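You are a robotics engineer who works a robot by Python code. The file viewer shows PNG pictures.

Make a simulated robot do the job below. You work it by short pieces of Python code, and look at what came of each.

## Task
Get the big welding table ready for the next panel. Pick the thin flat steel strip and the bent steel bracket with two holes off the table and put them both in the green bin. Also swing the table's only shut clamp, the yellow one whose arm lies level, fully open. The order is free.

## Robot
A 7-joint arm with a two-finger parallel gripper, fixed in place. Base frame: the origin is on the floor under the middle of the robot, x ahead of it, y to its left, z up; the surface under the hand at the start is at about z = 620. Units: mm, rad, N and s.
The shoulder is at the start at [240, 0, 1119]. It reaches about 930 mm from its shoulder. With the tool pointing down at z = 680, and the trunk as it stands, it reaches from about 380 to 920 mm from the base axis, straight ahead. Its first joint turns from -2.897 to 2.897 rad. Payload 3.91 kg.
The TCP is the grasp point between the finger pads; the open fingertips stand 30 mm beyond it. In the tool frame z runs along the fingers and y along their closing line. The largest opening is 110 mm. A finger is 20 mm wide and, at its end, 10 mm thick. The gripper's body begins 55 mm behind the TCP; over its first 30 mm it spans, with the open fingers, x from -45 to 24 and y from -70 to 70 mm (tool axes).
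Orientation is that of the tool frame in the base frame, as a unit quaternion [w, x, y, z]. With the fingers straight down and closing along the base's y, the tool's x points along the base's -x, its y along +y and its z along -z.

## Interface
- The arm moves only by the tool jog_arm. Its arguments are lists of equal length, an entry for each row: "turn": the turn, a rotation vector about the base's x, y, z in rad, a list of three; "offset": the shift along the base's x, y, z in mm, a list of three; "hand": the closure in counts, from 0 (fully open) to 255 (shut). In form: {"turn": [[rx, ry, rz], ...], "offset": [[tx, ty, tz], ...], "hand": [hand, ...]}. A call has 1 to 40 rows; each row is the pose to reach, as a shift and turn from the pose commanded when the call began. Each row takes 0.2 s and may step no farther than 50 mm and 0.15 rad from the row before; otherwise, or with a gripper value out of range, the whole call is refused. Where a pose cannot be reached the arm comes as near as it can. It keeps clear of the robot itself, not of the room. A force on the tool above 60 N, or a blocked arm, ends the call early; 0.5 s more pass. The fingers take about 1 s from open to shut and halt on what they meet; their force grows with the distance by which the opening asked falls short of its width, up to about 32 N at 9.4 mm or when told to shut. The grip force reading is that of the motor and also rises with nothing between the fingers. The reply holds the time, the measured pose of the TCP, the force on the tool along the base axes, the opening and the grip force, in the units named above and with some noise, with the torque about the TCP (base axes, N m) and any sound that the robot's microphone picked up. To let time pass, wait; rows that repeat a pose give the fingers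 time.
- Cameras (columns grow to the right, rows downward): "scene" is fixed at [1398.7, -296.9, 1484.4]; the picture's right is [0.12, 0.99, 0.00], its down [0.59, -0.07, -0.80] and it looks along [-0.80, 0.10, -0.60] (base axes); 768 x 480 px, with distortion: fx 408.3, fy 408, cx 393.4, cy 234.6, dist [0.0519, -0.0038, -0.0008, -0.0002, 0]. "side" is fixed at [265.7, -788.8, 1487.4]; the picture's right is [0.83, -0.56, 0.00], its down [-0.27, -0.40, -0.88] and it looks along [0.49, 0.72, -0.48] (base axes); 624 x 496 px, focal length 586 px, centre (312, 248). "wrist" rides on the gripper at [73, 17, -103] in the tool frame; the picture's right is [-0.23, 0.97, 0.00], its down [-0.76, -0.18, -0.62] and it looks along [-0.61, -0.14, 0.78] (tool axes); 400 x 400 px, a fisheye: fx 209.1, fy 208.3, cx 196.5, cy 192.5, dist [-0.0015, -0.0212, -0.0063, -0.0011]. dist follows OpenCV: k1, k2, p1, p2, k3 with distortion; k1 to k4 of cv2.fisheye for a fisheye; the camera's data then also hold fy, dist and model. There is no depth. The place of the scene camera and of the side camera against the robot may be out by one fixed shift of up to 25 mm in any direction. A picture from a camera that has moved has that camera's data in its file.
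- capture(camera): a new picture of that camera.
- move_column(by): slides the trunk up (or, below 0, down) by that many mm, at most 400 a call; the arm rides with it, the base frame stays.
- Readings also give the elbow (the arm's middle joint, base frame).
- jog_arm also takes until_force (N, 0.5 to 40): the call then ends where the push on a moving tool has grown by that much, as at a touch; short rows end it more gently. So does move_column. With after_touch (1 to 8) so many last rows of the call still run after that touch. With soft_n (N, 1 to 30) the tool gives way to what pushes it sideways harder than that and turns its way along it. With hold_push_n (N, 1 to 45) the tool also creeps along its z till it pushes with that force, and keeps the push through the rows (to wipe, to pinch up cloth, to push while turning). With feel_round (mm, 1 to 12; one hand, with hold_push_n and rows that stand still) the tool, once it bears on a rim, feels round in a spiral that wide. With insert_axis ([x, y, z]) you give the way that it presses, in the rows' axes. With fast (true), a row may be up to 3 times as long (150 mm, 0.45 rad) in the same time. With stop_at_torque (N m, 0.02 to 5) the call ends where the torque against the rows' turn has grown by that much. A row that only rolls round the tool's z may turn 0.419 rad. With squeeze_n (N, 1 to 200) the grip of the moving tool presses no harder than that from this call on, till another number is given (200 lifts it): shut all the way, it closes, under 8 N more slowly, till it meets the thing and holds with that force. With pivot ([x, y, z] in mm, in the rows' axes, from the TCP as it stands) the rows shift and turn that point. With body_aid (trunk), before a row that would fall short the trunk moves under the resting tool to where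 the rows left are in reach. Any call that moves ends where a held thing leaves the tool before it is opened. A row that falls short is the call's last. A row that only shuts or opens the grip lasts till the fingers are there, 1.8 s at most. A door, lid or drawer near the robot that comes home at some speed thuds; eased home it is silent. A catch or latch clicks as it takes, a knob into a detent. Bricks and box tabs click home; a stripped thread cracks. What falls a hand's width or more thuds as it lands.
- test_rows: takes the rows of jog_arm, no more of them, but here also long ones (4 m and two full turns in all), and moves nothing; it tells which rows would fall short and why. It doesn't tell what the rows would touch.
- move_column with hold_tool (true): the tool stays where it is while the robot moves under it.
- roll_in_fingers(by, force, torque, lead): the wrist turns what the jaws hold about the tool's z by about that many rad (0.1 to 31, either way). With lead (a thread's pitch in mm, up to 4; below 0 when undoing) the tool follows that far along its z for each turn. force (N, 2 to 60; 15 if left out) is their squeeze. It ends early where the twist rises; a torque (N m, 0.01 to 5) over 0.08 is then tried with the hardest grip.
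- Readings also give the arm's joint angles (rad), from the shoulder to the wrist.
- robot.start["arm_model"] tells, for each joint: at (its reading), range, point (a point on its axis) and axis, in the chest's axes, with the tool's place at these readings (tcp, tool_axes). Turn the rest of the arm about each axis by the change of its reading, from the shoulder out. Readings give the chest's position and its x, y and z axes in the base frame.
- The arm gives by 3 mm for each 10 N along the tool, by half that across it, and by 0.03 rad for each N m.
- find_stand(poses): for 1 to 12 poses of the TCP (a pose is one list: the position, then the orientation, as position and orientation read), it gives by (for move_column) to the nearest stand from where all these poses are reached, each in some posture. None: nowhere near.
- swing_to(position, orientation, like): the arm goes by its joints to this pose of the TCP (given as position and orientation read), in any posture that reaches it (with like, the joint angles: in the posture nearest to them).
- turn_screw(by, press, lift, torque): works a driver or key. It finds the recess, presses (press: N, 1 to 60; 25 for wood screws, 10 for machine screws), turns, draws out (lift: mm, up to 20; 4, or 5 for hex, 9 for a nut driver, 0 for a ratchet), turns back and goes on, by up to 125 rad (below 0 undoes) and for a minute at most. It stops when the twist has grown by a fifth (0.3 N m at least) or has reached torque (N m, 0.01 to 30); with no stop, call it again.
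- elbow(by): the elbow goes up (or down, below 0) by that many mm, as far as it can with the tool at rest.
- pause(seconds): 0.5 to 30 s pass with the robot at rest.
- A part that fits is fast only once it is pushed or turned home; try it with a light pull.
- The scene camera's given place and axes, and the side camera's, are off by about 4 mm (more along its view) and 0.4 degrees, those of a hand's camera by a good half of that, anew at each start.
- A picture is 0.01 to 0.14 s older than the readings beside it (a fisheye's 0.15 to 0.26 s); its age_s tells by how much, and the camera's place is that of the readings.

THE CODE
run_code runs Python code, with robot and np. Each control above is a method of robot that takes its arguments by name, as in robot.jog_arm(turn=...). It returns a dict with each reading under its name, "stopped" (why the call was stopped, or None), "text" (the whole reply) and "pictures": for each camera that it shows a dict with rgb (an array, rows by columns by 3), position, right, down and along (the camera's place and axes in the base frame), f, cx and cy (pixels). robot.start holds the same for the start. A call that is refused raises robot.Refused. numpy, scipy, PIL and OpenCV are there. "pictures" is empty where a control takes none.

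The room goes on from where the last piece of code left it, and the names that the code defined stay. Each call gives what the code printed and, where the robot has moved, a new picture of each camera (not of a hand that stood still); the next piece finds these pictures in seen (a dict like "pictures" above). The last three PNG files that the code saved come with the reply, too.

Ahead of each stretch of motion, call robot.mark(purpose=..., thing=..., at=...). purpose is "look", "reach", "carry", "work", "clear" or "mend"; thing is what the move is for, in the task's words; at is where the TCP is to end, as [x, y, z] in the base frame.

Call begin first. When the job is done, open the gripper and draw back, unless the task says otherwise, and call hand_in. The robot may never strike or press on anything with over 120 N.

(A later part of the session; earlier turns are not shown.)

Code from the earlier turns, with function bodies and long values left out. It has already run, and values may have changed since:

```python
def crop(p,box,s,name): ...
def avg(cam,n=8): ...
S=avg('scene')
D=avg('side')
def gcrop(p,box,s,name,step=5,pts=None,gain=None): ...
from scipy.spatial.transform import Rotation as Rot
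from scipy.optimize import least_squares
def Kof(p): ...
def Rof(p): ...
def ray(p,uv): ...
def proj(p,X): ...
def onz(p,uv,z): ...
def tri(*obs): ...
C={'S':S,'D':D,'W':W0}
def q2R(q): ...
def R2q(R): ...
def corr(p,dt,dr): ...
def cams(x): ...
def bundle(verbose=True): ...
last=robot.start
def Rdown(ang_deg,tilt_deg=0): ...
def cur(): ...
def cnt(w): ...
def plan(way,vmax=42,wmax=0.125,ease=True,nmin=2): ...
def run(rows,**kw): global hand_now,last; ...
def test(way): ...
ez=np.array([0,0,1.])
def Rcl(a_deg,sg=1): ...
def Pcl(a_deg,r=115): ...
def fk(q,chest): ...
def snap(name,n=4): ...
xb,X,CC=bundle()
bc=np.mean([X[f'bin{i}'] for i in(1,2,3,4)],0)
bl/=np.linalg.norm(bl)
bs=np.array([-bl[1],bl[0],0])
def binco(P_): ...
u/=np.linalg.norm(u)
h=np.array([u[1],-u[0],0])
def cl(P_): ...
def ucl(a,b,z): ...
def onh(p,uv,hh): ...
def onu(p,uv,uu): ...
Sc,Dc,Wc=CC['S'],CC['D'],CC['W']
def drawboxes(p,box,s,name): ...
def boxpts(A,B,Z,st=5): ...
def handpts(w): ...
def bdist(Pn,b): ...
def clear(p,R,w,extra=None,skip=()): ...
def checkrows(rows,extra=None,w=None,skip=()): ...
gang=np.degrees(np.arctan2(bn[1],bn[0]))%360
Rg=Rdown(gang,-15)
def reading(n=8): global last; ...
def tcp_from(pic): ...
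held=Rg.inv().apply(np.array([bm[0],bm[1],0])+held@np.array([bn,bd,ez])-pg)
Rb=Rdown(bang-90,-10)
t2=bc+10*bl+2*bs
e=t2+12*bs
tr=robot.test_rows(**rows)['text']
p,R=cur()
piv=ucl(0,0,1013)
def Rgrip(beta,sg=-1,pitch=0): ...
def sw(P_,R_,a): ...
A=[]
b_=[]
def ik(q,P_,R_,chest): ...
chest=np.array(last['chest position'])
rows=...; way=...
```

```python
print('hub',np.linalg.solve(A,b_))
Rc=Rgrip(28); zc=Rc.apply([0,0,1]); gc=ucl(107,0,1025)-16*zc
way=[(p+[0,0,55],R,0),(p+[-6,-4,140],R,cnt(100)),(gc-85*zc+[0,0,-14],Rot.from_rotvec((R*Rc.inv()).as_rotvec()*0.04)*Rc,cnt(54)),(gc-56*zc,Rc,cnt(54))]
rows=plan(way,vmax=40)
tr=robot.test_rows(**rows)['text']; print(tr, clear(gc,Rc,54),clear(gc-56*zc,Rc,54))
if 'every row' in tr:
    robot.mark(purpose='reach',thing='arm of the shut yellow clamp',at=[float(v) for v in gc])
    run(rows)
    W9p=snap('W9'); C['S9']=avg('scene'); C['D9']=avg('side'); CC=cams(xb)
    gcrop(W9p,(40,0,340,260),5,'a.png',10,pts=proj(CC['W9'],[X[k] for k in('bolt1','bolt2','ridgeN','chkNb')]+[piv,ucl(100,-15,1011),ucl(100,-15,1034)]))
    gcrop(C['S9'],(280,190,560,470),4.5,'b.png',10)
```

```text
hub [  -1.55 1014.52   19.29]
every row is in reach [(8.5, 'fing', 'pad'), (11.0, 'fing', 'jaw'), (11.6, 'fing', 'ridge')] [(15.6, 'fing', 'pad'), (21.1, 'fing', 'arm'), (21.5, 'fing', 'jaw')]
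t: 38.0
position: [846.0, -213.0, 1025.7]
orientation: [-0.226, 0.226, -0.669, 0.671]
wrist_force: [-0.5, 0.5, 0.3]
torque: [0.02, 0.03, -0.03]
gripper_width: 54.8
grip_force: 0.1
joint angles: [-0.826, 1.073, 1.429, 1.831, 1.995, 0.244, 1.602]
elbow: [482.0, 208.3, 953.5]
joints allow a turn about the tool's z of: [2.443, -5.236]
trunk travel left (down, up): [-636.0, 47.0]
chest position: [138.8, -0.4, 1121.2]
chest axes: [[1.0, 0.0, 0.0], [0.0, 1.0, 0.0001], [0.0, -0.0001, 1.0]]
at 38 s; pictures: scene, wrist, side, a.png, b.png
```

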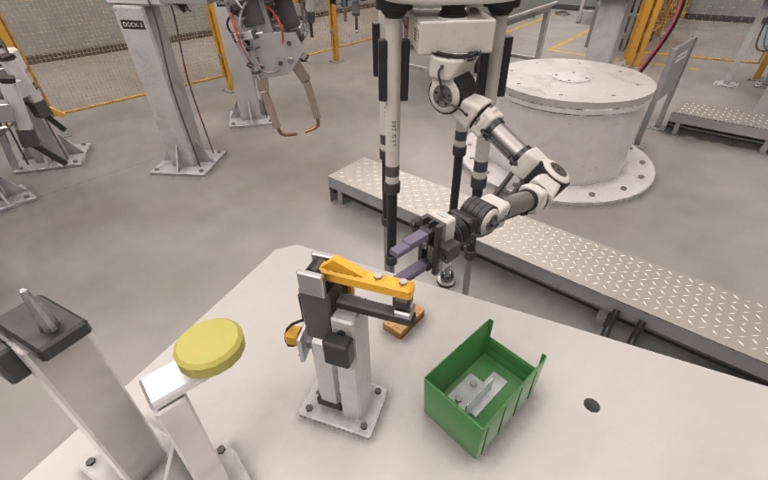

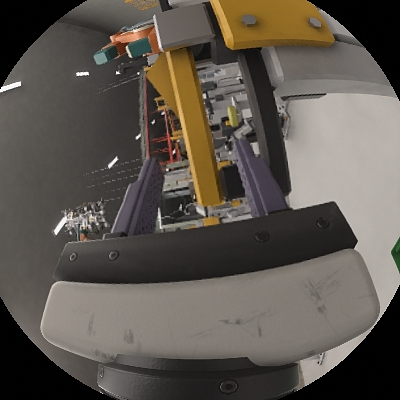

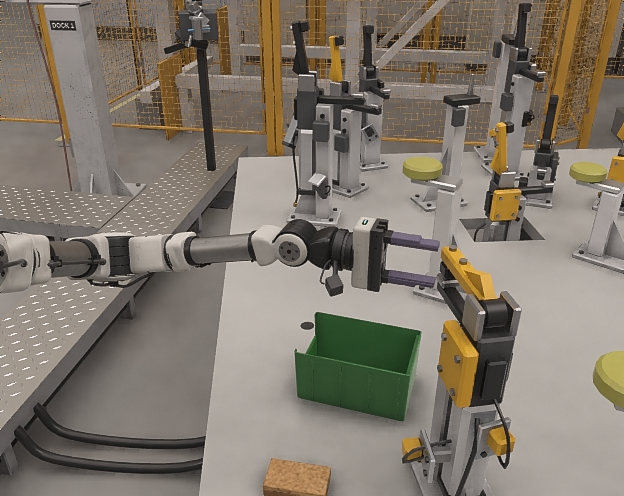

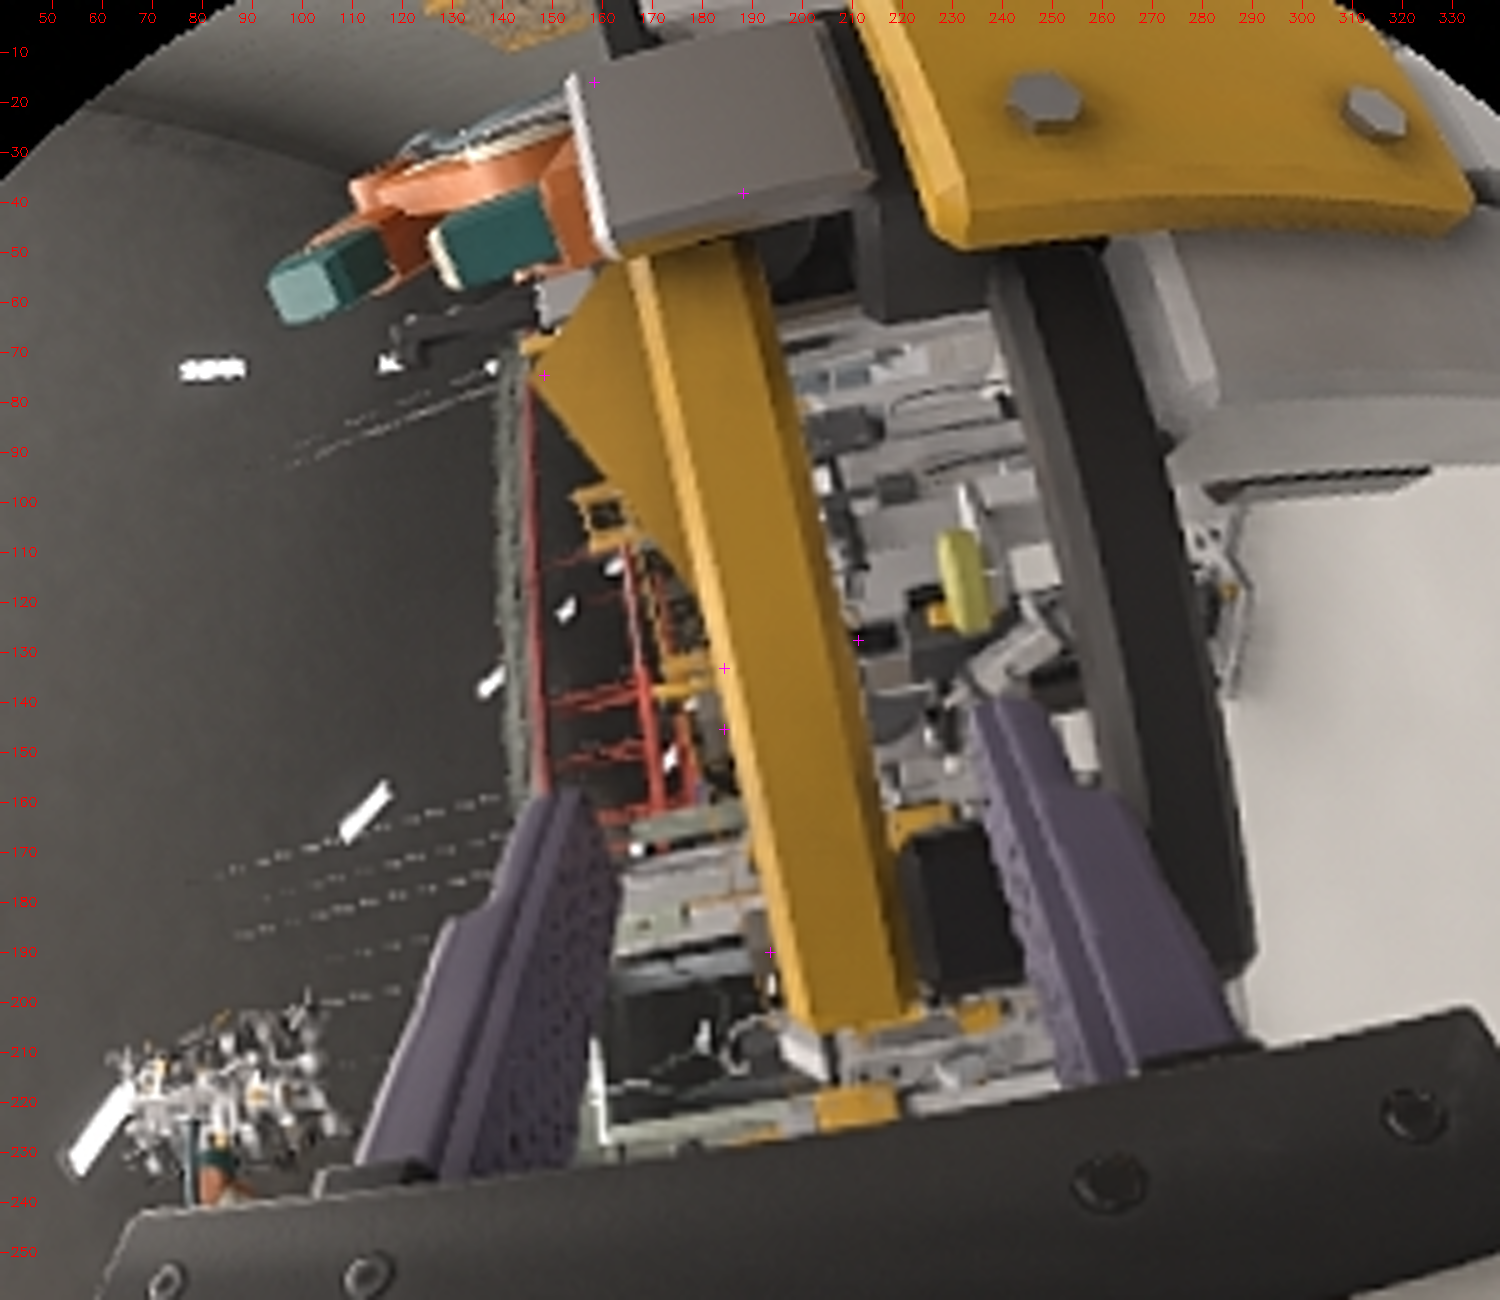

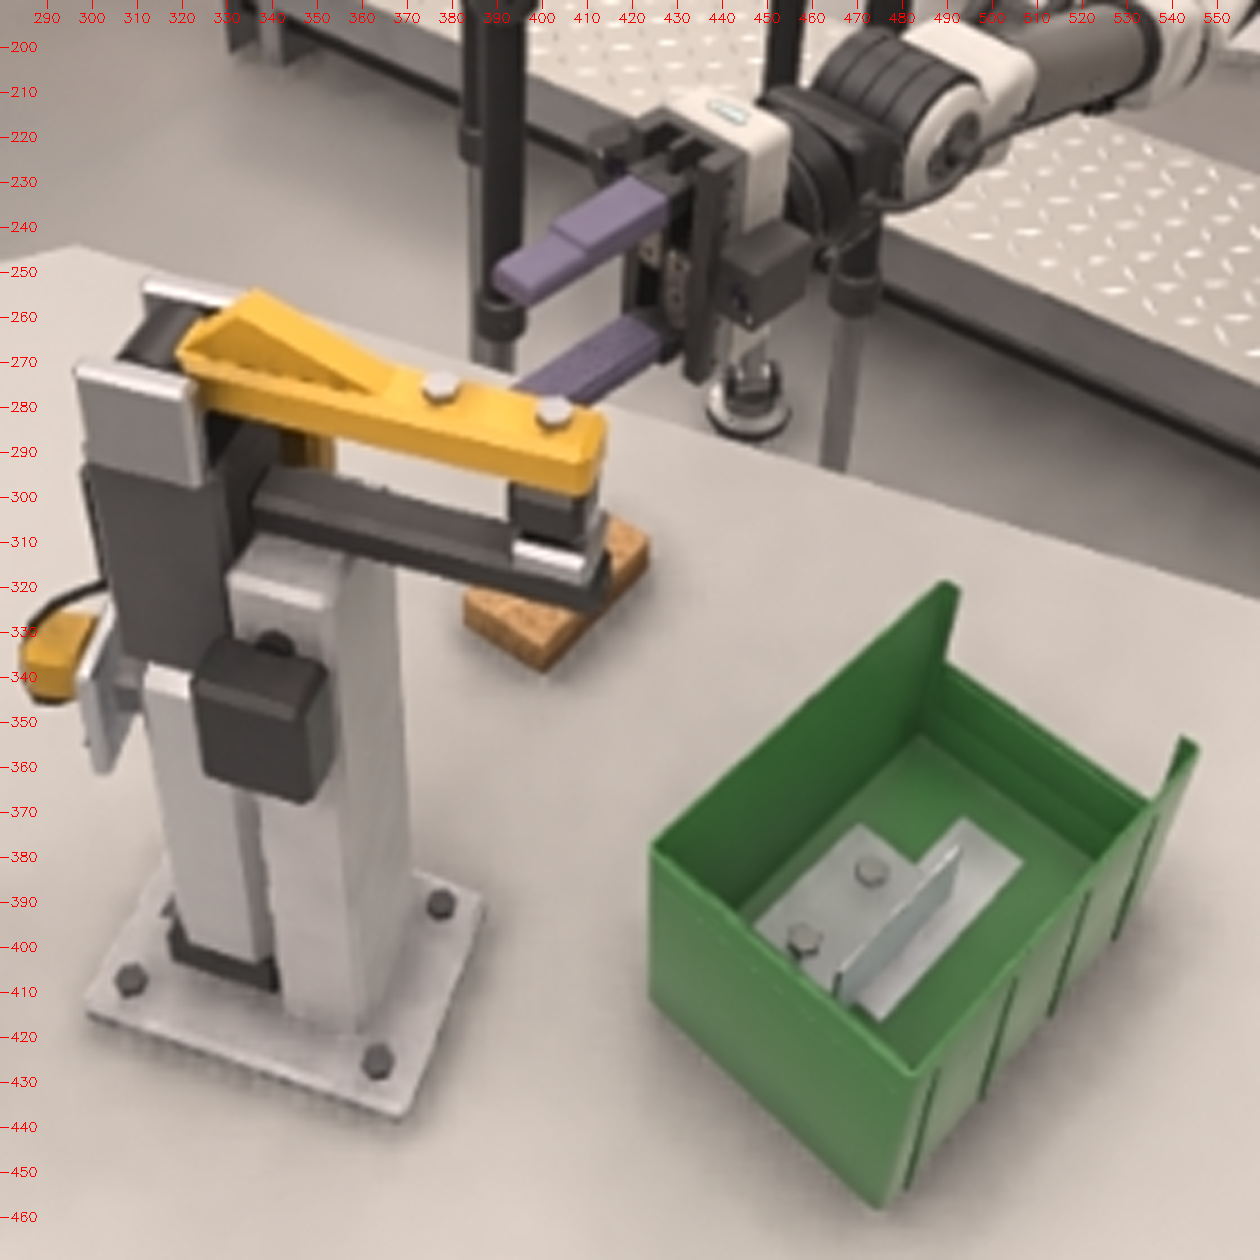

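```python
p,R=cur(); Wk=CC['W9']
print('tcp',cl(p),'cam rel',R.inv().apply(C['W9']['position']-p))
for n,uv,hh in(('ridge',(145,74.5),-8),('ridge end',(179,118),-8),('bolt2 top',(180,146),-5),('bolt1 top',(189.5,188),-5),('top',(184,136),-11),('bot',(210,135),-11),('bot2',(217,166),-11),('pad',(220,166.5),0),('pad2',(223,199),-13),('end',(210,205.5),-12),
   ('cheek a',(153.5,14.5),-28),('cheek b',(161.5,51),-28),('cheek c',(214,36),-28),('cheek d',(203,4.5),-28),('hub low',(203,45),-12),('jaw top',(259,155),0)):
    print(n,onh(Wk,uv,hh))
gcrop(W9p,(140,0,240,90),11,'a.png',10,gain=(70,2.5),pts=proj(Wk,[ucl(-1+19.3*np.cos(t),hh,1016+19.3*np.sin(t)) for t in np.linspace(-1.6,0,6) for hh in(-13,13)]))
```

```text
tcp [ 138.87  -64.56 1025.7 ] cam rel [  72.3    17.19 -103.99]
ridge [  32.95   -8.   1060.33]
ridge end [  84.53   -8.   1037.  ]
bolt2 top [ 109.34   -5.   1041.8 ]
bolt1 top [ 148.66   -5.   1041.27]
top [ 101.83  -11.   1035.47]
bot [ 105.67  -11.   1013.32]
bot2 [ 133.15  -11.   1012.7 ]
pad [ 134.92    0.   1010.37]
pad2 [ 162.39  -13.   1012.85]
end [ 166.44  -12.   1025.27]
cheek a [ -24.45  -28.   1037.66]
cheek b [  23.91  -28.   1036.87]
cheek c [ 20.57 -28.   990.62]
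cheek d [-22.17 -28.   990.76]
hub low [  19.13  -12.   1001.11]
jaw top [130.84  -0.   972.97]
at 38 s; pictures: a.png
```

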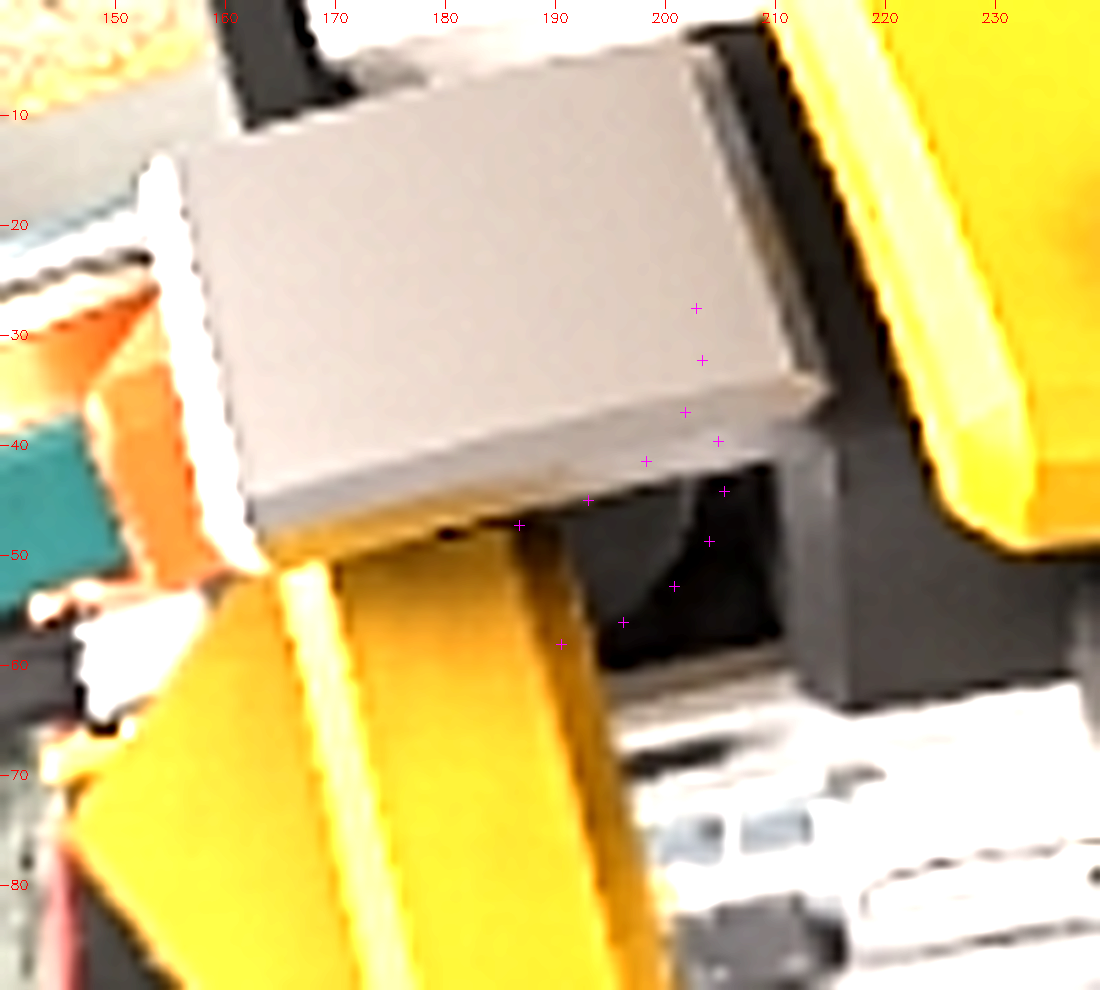

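```python
piv=ucl(-1,0,1017.5)
gc=ucl(108.5,0,1027)-16*zc
r=run(plan([(gc,Rc,cnt(50))],vmax=16))
if r['stopped'] is None and np.linalg.norm(r['wrist_force'])<5:
    r=run(dict(turn=[[0,0,0]],offset=[[0,0,0]],hand=[255]),squeeze_n=20)
    g0,Rc0=cur()
    robot.mark(purpose='work',thing='arm of the shut yellow clamp',at=[float(v) for v in sw(g0,Rc0,100)[0]])
    def arc(a0,angs):
        P0_,_=sw(g0,Rc0,a0)
        return dict(turn=[(h*np.radians(a-a0)).tolist() for a in angs],offset=[(sw(g0,Rc0,a)[0]-P0_).tolist() for a in angs],hand=[255]*len(angs))
    def state():
        p,R=cur(); d=p-piv; d0=g0-piv; a=np.degrees(np.arctan2(d[2],d@u)-np.arctan2(d0[2],d0@u)); ar=np.radians(a)
        rr=np.cos(ar)*u+np.sin(ar)*ez; tt=np.cross(h,rr); F=np.array(last.get('mean force',last['wrist_force']))
        print('angle',round(a,1),'tool',round(np.degrees((R*Rc0.inv()).as_rotvec()@h),1),'F rad,tan,h',np.array([F@rr,F@tt,F@h]),'Th',np.array(last['torque'])@h); return a
    run(arc(0,[1,2.5,4.5,7,9.5,12,14.5,17]),until_force=30); state()
```

```text
t: 39.7
position: [884.5, -254.4, 1026.2]
orientation: [-0.225, 0.225, -0.67, 0.671]
wrist_force: [0.2, -0.1, 0.2]
torque: [0.04, -0.03, -0.04]
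gripper_width: 49.0
grip_force: 0.0
joint angles: [-0.66, 1.112, 1.388, 1.667, 1.986, 0.204, 1.602]
elbow: [518.2, 172.5, 967.1]
joints allow a turn about the tool's z of: [2.443, -5.236]
trunk travel left (down, up): [-636.0, 47.0]
chest position: [138.8, -0.3, 1121.2]
chest axes: [[1.0, 0.0, 0.0], [0.0, 1.0, 0.0], [0.0, 0.0, 1.0]]
t: 41.5
position: [883.4, -254.7, 1021.7]
orientation: [0.225, -0.224, 0.671, -0.67]
wrist_force: [-2.6, 0.6, -6.2]
mean force: [-0.88, 0.5, -3.12]
torque: [-0.1, -0.09, -0.17]
gripper_width: 24.0
grip_force: 19.2
joint angles: [-0.661, 1.11, 1.393, 1.667, 1.988, 0.204, 1.606]
elbow: [518.0, 169.9, 965.9]
joints allow a turn about the tool's z of: [2.443, -5.236]
trunk travel left (down, up): [-636.0, 47.0]
chest position: [141.1, 0.6, 1121.0]
chest axes: [[1.0, 0.0, -0.0011], [0.0, 1.0, 0.0002], [0.0011, -0.0002, 1.0]]
t: 43.2
position: [882.5, -255.8, 1023.0]
orientation: [0.243, -0.207, 0.698, -0.641]
wrist_force: [4.3, -0.1, -5.3]
torque: [-0.36, -0.05, -0.04]
gripper_width: 27.6
grip_force: 12.2
joint angles: [-0.658, 1.126, 1.381, 1.681, 2.049, 0.278, 1.6]
elbow: [520.7, 174.3, 972.4]
joints allow a turn about the tool's z of: [2.443, -5.236]
trunk travel left (down, up): [-636.0, 47.0]
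chest position: [142.0, -1.0, 1121.2]
chest axes: [[1.0, 0.0, -0.0019], [0.0, 1.0, 0.0003], [0.0019, -0.0003, 1.0]]
stopped in row 6: the force on the tool changed by as much as was asked; the commanded pose now lies on the row's line, as far along as the tool got
angle 0.7 tool 5.2 F rad,tan,h [ 1.65 -5.32  3.95] Th -0.30586539424979864
at 43 s; pictures: scene, wrist, side
```

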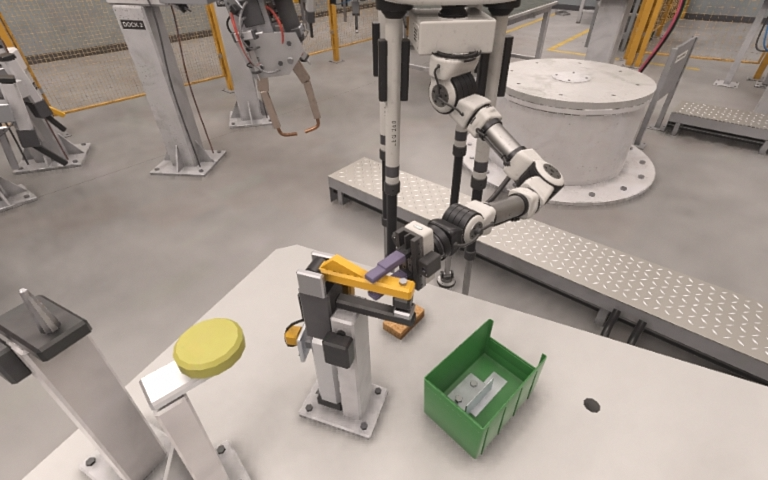

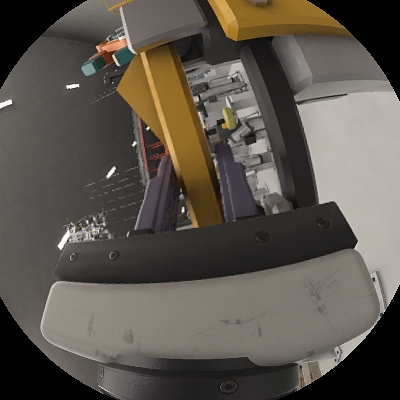

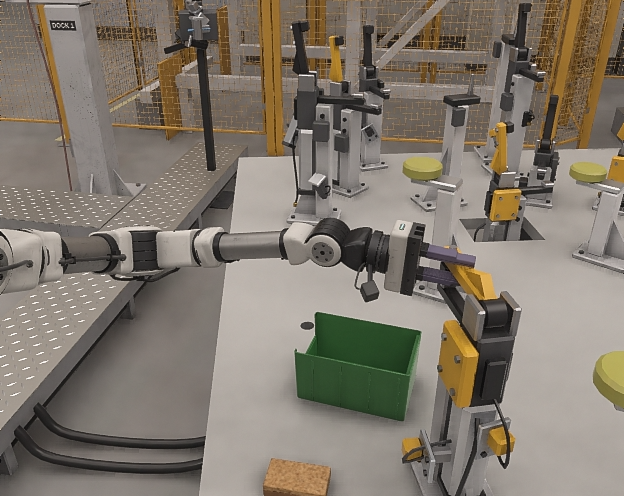

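```python
S10=avg('scene'); D10=avg('side'); W10=snap('W10')
a=np.hstack([S['rgb'][230:340,285:440],S10['rgb'][230:340,285:440]]); crop(a,(0,0,a.shape[1],a.shape[0]),6,'a.png')
a=np.hstack([D['rgb'][225:350,400:535],D10['rgb'][225:350,400:535]]); crop(a,(0,0,a.shape[1],a.shape[0]),6,'b.png')
gcrop(W10,(70,0,330,250),5,'c.png',10)
```

```text
at 43 s; pictures: a.png, b.png, c.png
```

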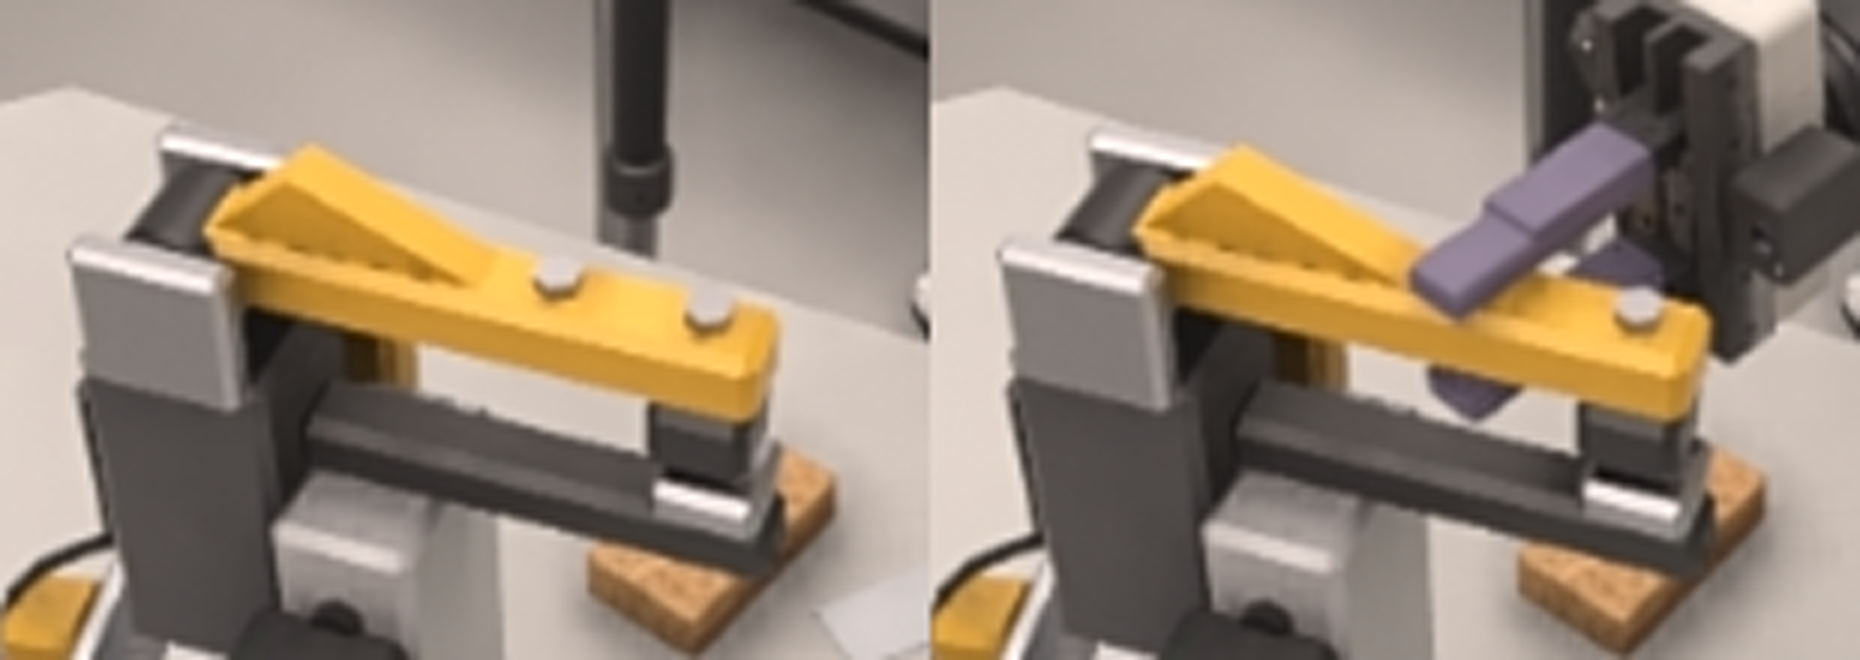

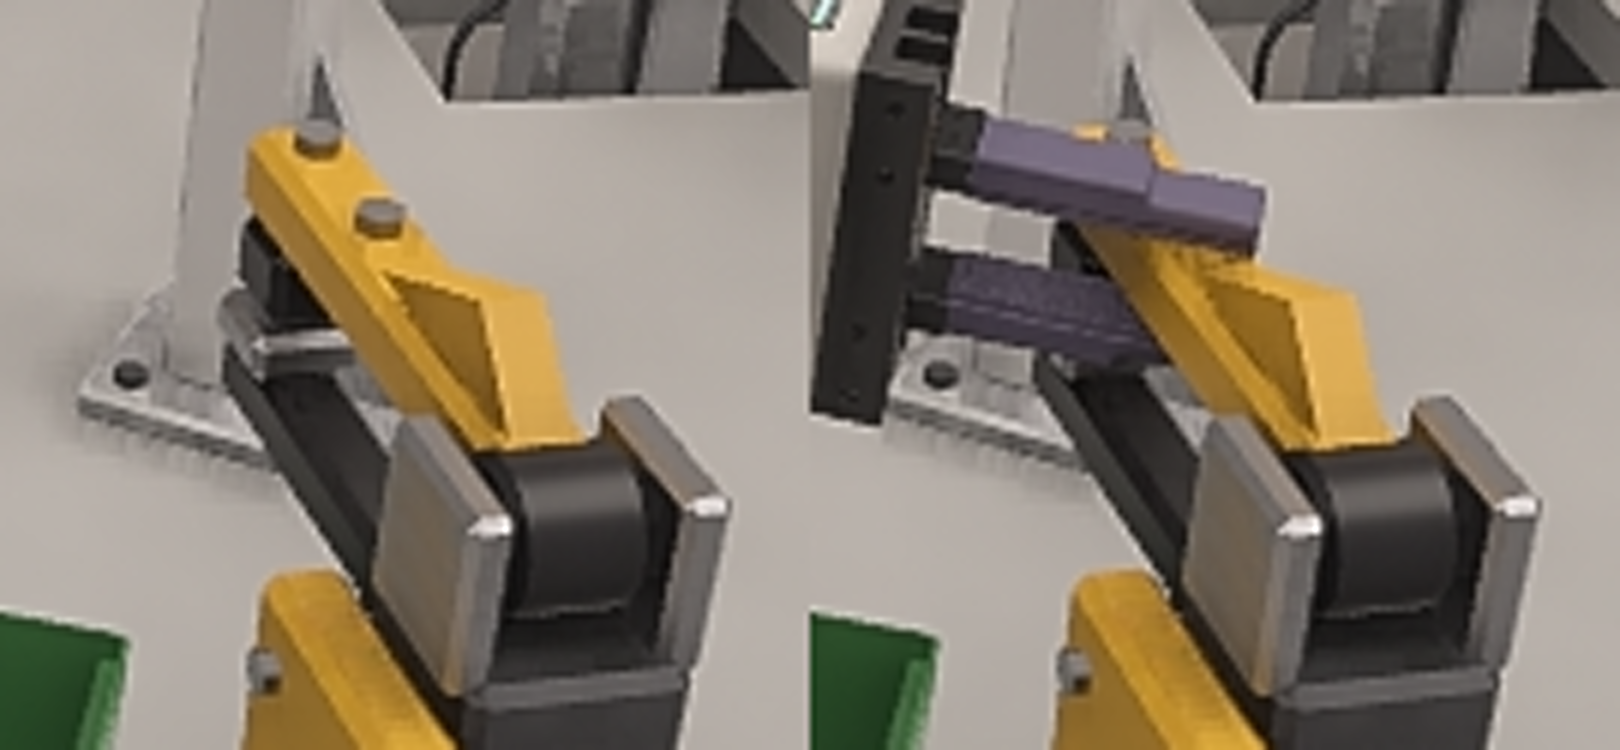

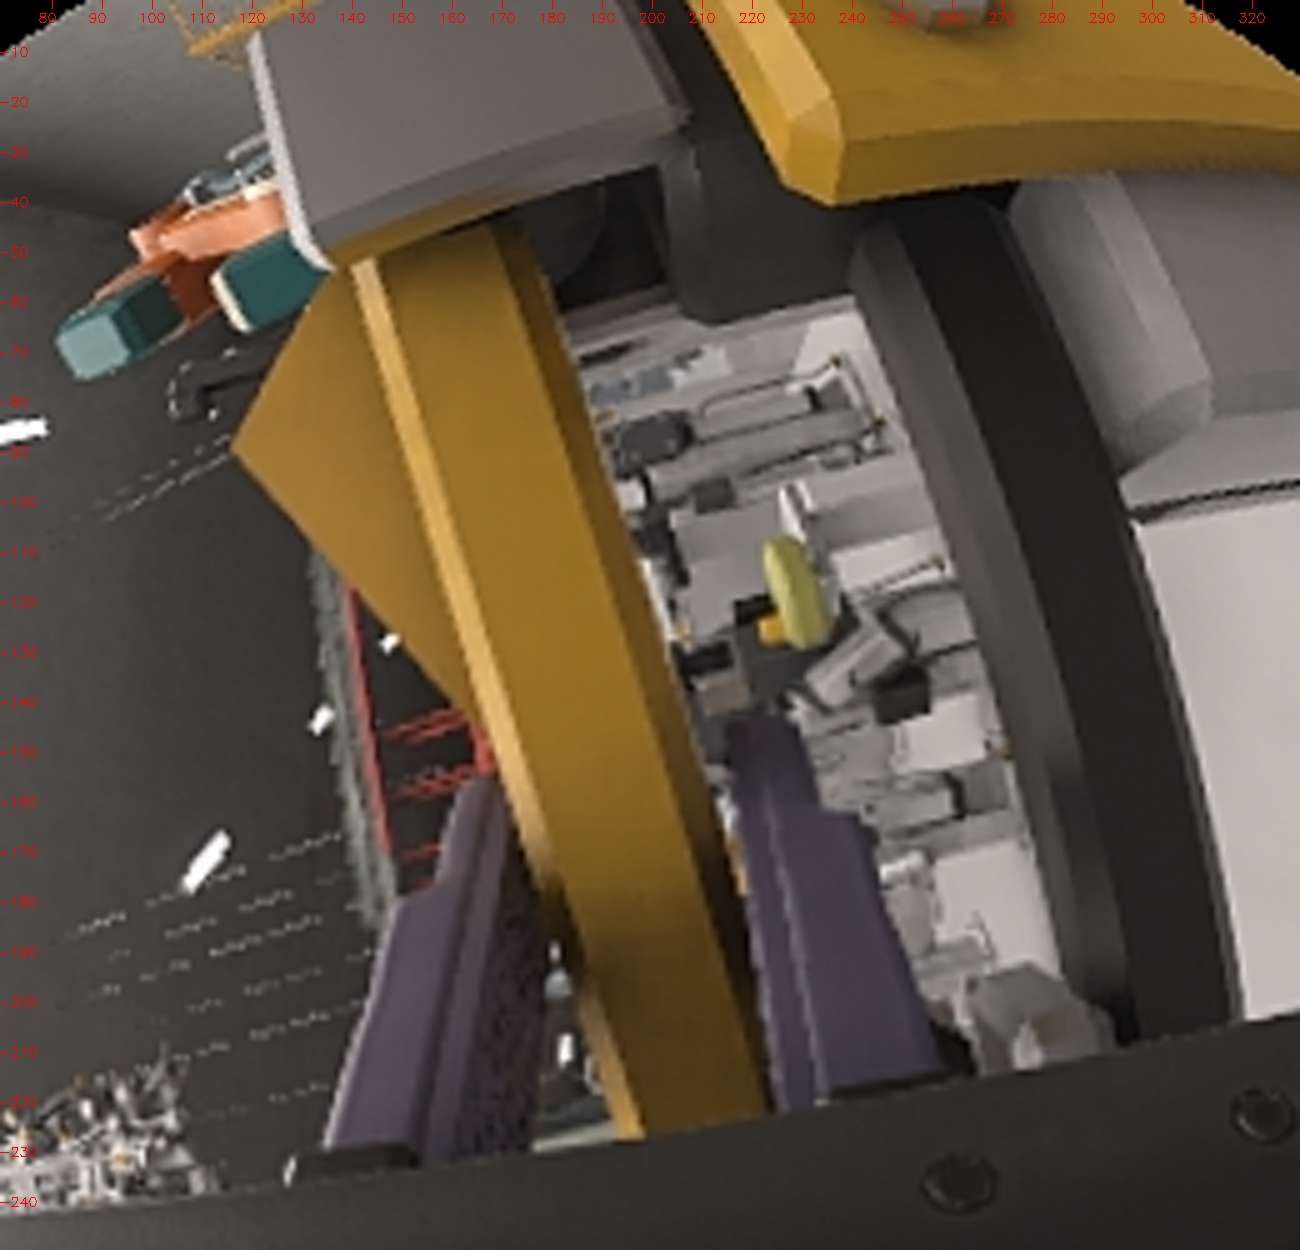

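```python
zs=[1.5,3.5,5.5,7.5,9,10,10,10]
run(dict(turn=[[0,0,0]]*len(zs),offset=[(z*ez-0.08*z*u).tolist() for z in zs],hand=[255]*len(zs)),squeeze_n=200); state()
S10=avg('scene')
a=np.hstack([S['rgb'][230:340,285:440],S10['rgb'][230:340,285:440]]); crop(a,(0,0,a.shape[1],a.shape[0]),6,'a.png')
```

```text
t: 44.9
position: [882.6, -255.7, 1023.5]
orientation: [0.238, -0.209, 0.697, -0.644]
wrist_force: [0.3, 4.7, -24.5]
mean force: [0.77, 5.29, -23.7]
torque: [-1.02, -0.14, -0.27]
gripper_width: 26.9
grip_force: 29.8
joint angles: [-0.66, 1.133, 1.382, 1.682, 2.03, 0.274, 1.602]
elbow: [520.2, 176.0, 973.6]
joints allow a turn about the tool's z of: [2.443, -5.236]
trunk travel left (down, up): [-636.0, 47.0]
chest position: [143.3, -0.7, 1120.9]
chest axes: [[1.0, 0.0, -0.003], [0.0, 1.0, 0.0003], [0.003, -0.0003, 1.0]]
angle 0.9 tool 4.6 F rad,tan,h [  4.75 -23.78  -1.52] Th -0.8673174102257399
at 45 s; pictures: scene, wrist, side, a.png
```

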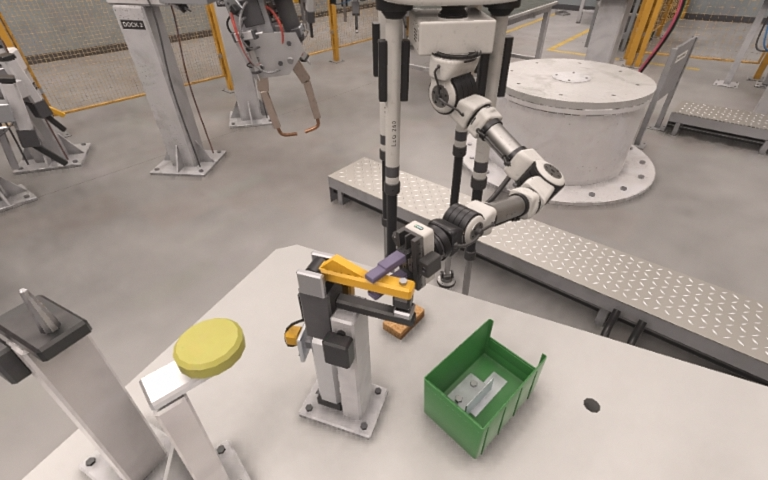

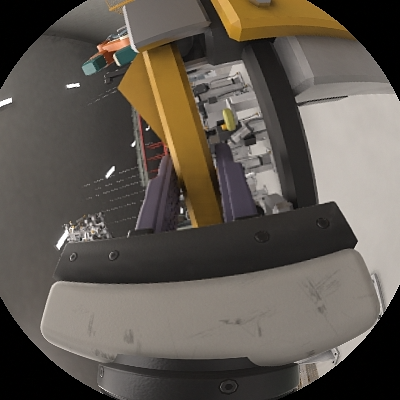

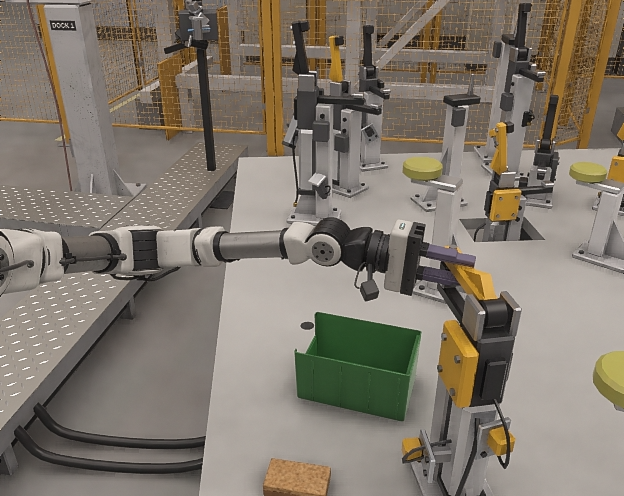

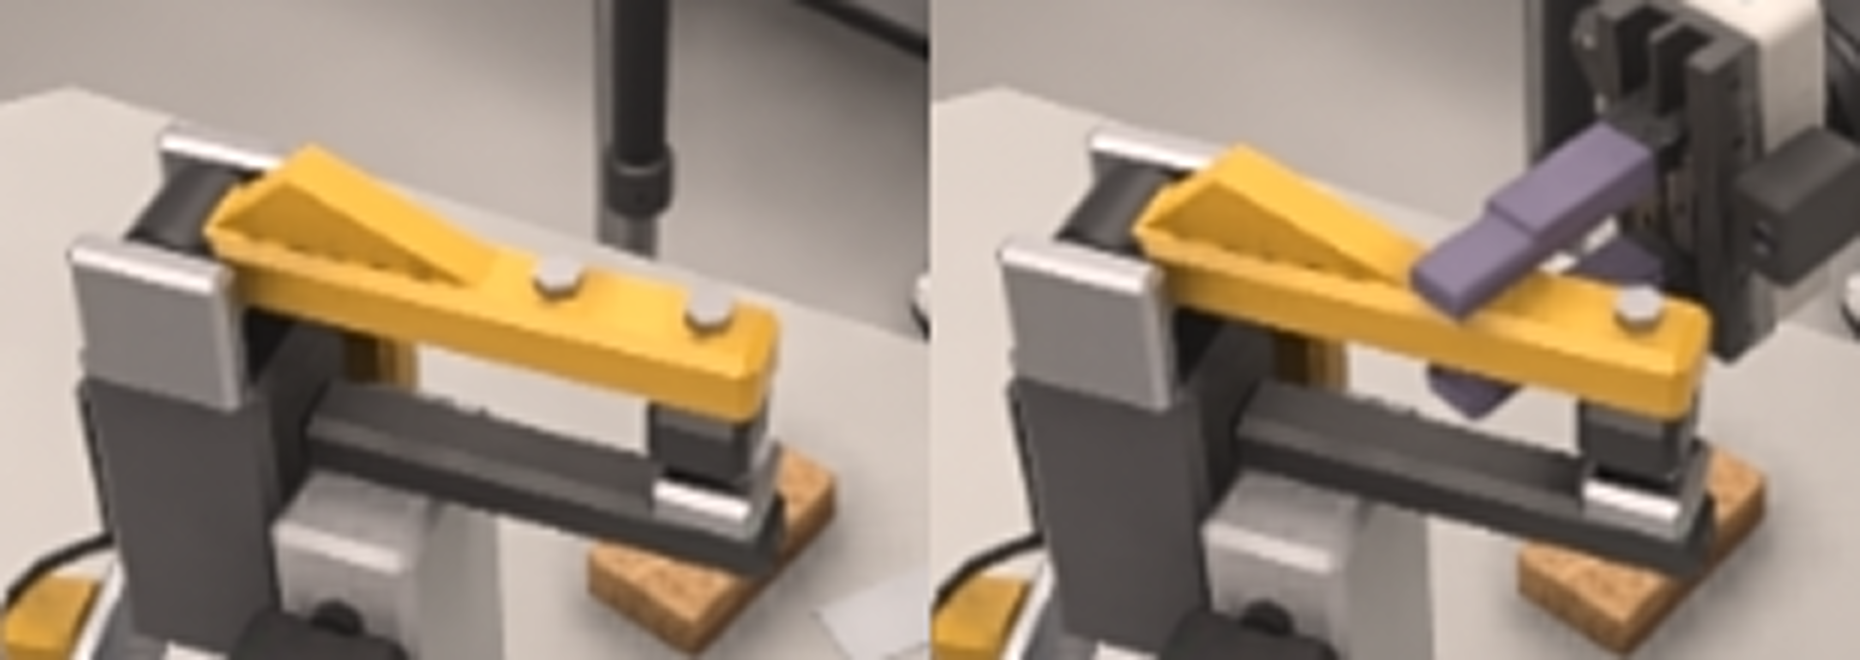

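```python
from scipy.ndimage import shift as ndshift
def sub(Aimg,Bimg,box):
    x0,y0,x1,y1=box
    a=Aimg[y0-6:y1+6,x0-6:x1+6].astype(float); b=Bimg[y0-6:y1+6,x0-6:x1+6].astype(float)
    f=lambda v:(ndshift(a,[v[1],v[0],0],order=3,mode='nearest')*v[2]+v[3]-b)[6:-6,6:-6].ravel()
    s=least_squares(f,[0.01,0.01,1,0],diff_step=None,loss='soft_l1',f_scale=4); return s.x
S10=avg('scene',12)
for nm,bx in(('bolt1',(397,280,409,290)),('tip/pad',(395,292,408,318)),('cheek',(300,270,322,298)),('ridge',(324,261,350,278)),('arm edge',(356,284,366,294))):
    print(nm,sub(S['rgb'],S10['rgb'],bx),sub(S['rgb'],C['S9']['rgb'],bx))
gcrop(D,(270,10,400,230),6,'a.png',10)
gcrop(D,(465,110,570,250),8,'b.png',10)
```

```text
bolt1 [ 0.05 -0.36  0.99 -1.55] [-0.01  0.06  1.01 -0.38]
tip/pad [-0.02 -0.02  1.01 -1.68] [ 0.    0.    1.   -0.32]
cheek [ 0.02 -0.07  1.03 -3.21] [ 0.02 -0.07  1.03 -2.98]
ridge [-0.01 -0.07  1.    0.5 ] [-0.02 -0.    1.    0.42]
arm edge [ 0.64 -0.06  1.   -0.62] [ 0.04  0.    1.02 -1.45]
at 45 s; pictures: a.png, b.png
```

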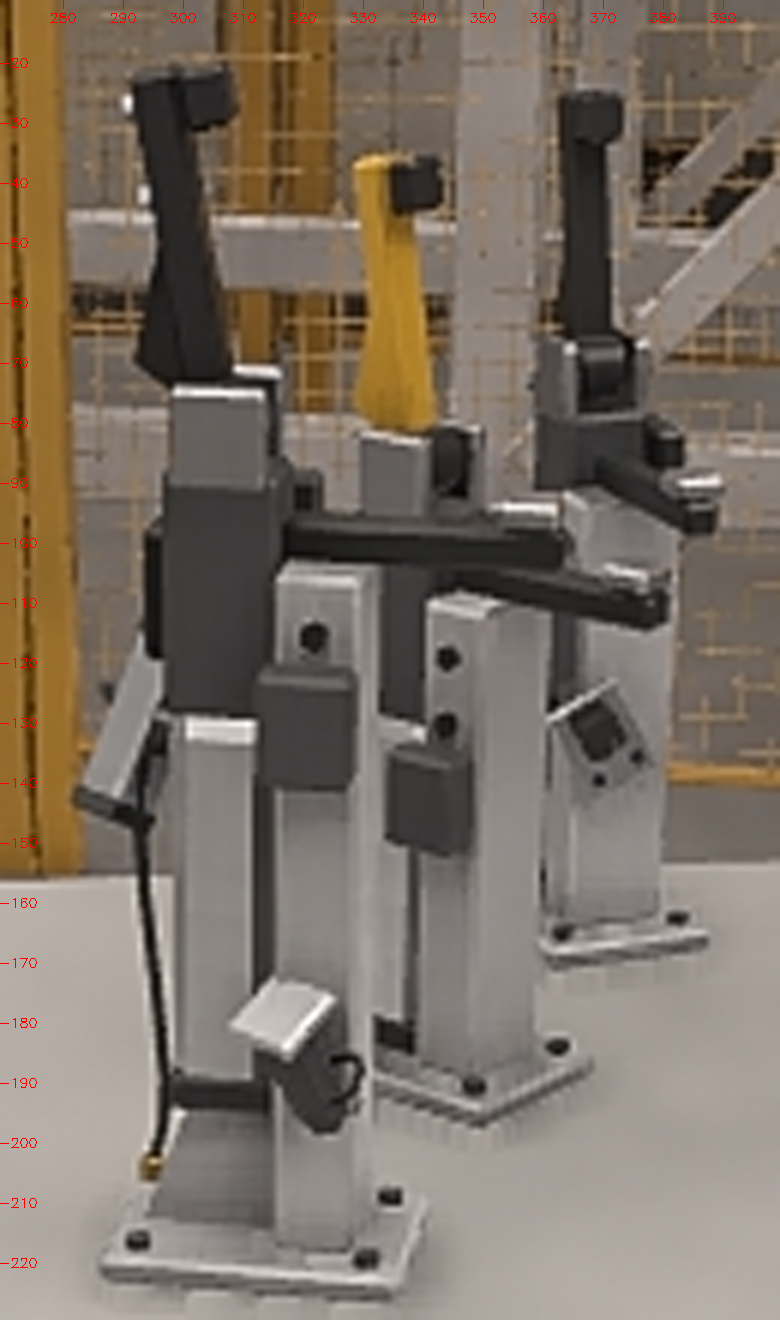

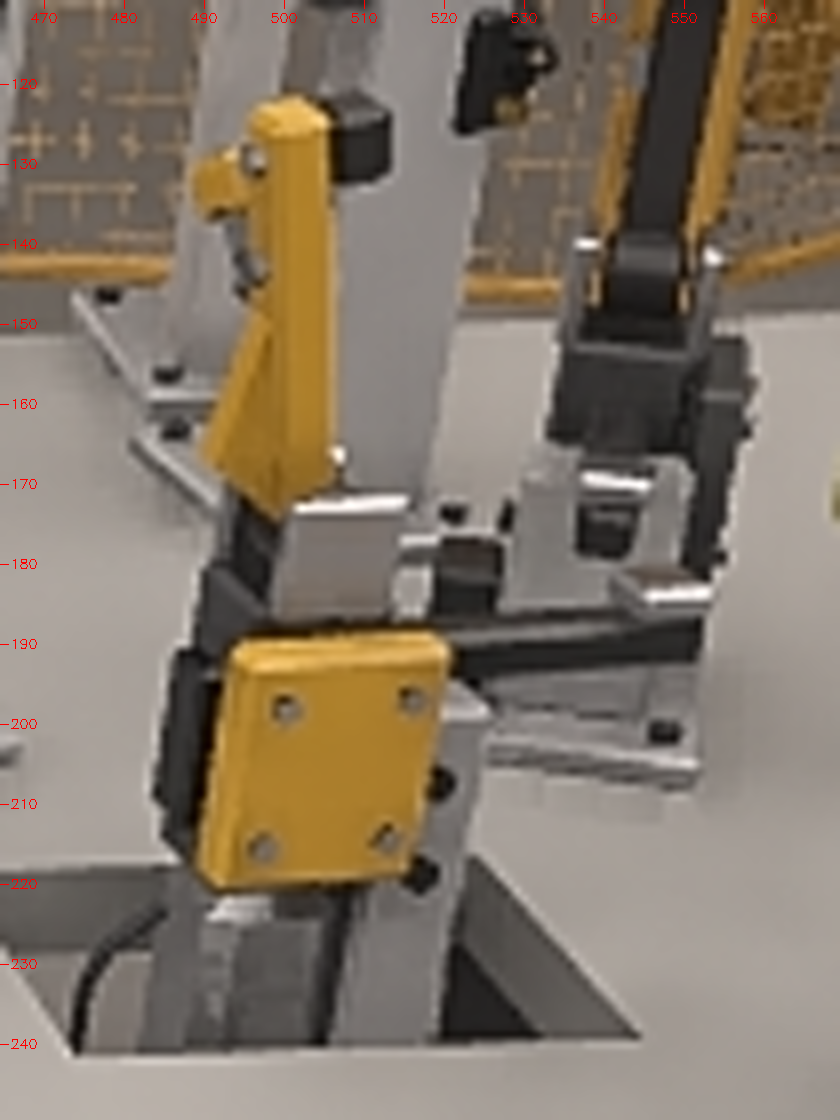

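```python
zs=[2,4,6,8,10,12,13.5,14.5,14.5,14.5]
run(dict(turn=[[0,0,0]]*len(zs),offset=[(z*ez+0.05*z*u).tolist() for z in zs],hand=[255]*len(zs)),until_force=31); state()
S10=avg('scene',8)
print(sub(S['rgb'],S10['rgb'],(395,292,408,305)))
a=np.hstack([S['rgb'][230:340,285:440],S10['rgb'][230:340,285:440]]); crop(a,(0,0,a.shape[1],a.shape[0]),6,'a.png')
```

```text
t: 47.1
position: [883.2, -255.3, 1023.8]
orientation: [0.232, -0.216, 0.704, -0.636]
wrist_force: [-2.9, 5.6, -52.6]
mean force: [-2.75, 5.29, -52.56]
torque: [-0.88, 0.14, -0.09]
gripper_width: 27.6
grip_force: 31.5
joint angles: [-0.658, 1.134, 1.365, 1.693, 2.044, 0.319, 1.576]
elbow: [520.0, 170.9, 975.9]
joints allow a turn about the tool's z of: [2.443, -5.236]
trunk travel left (down, up): [-636.0, 47.0]
chest position: [144.6, -1.8, 1120.0]
chest axes: [[1.0, 0.0, -0.005], [0.0, 1.0, 0.001], [0.005, -0.001, 1.0]]
angle 1.0 tool 4.8 F rad,tan,h [  2.7  -52.62  -4.71] Th -0.8576144247723583
[-0.03 -0.78  1.   -0.56]
at 47 s; pictures: scene, wrist, side, a.png
```

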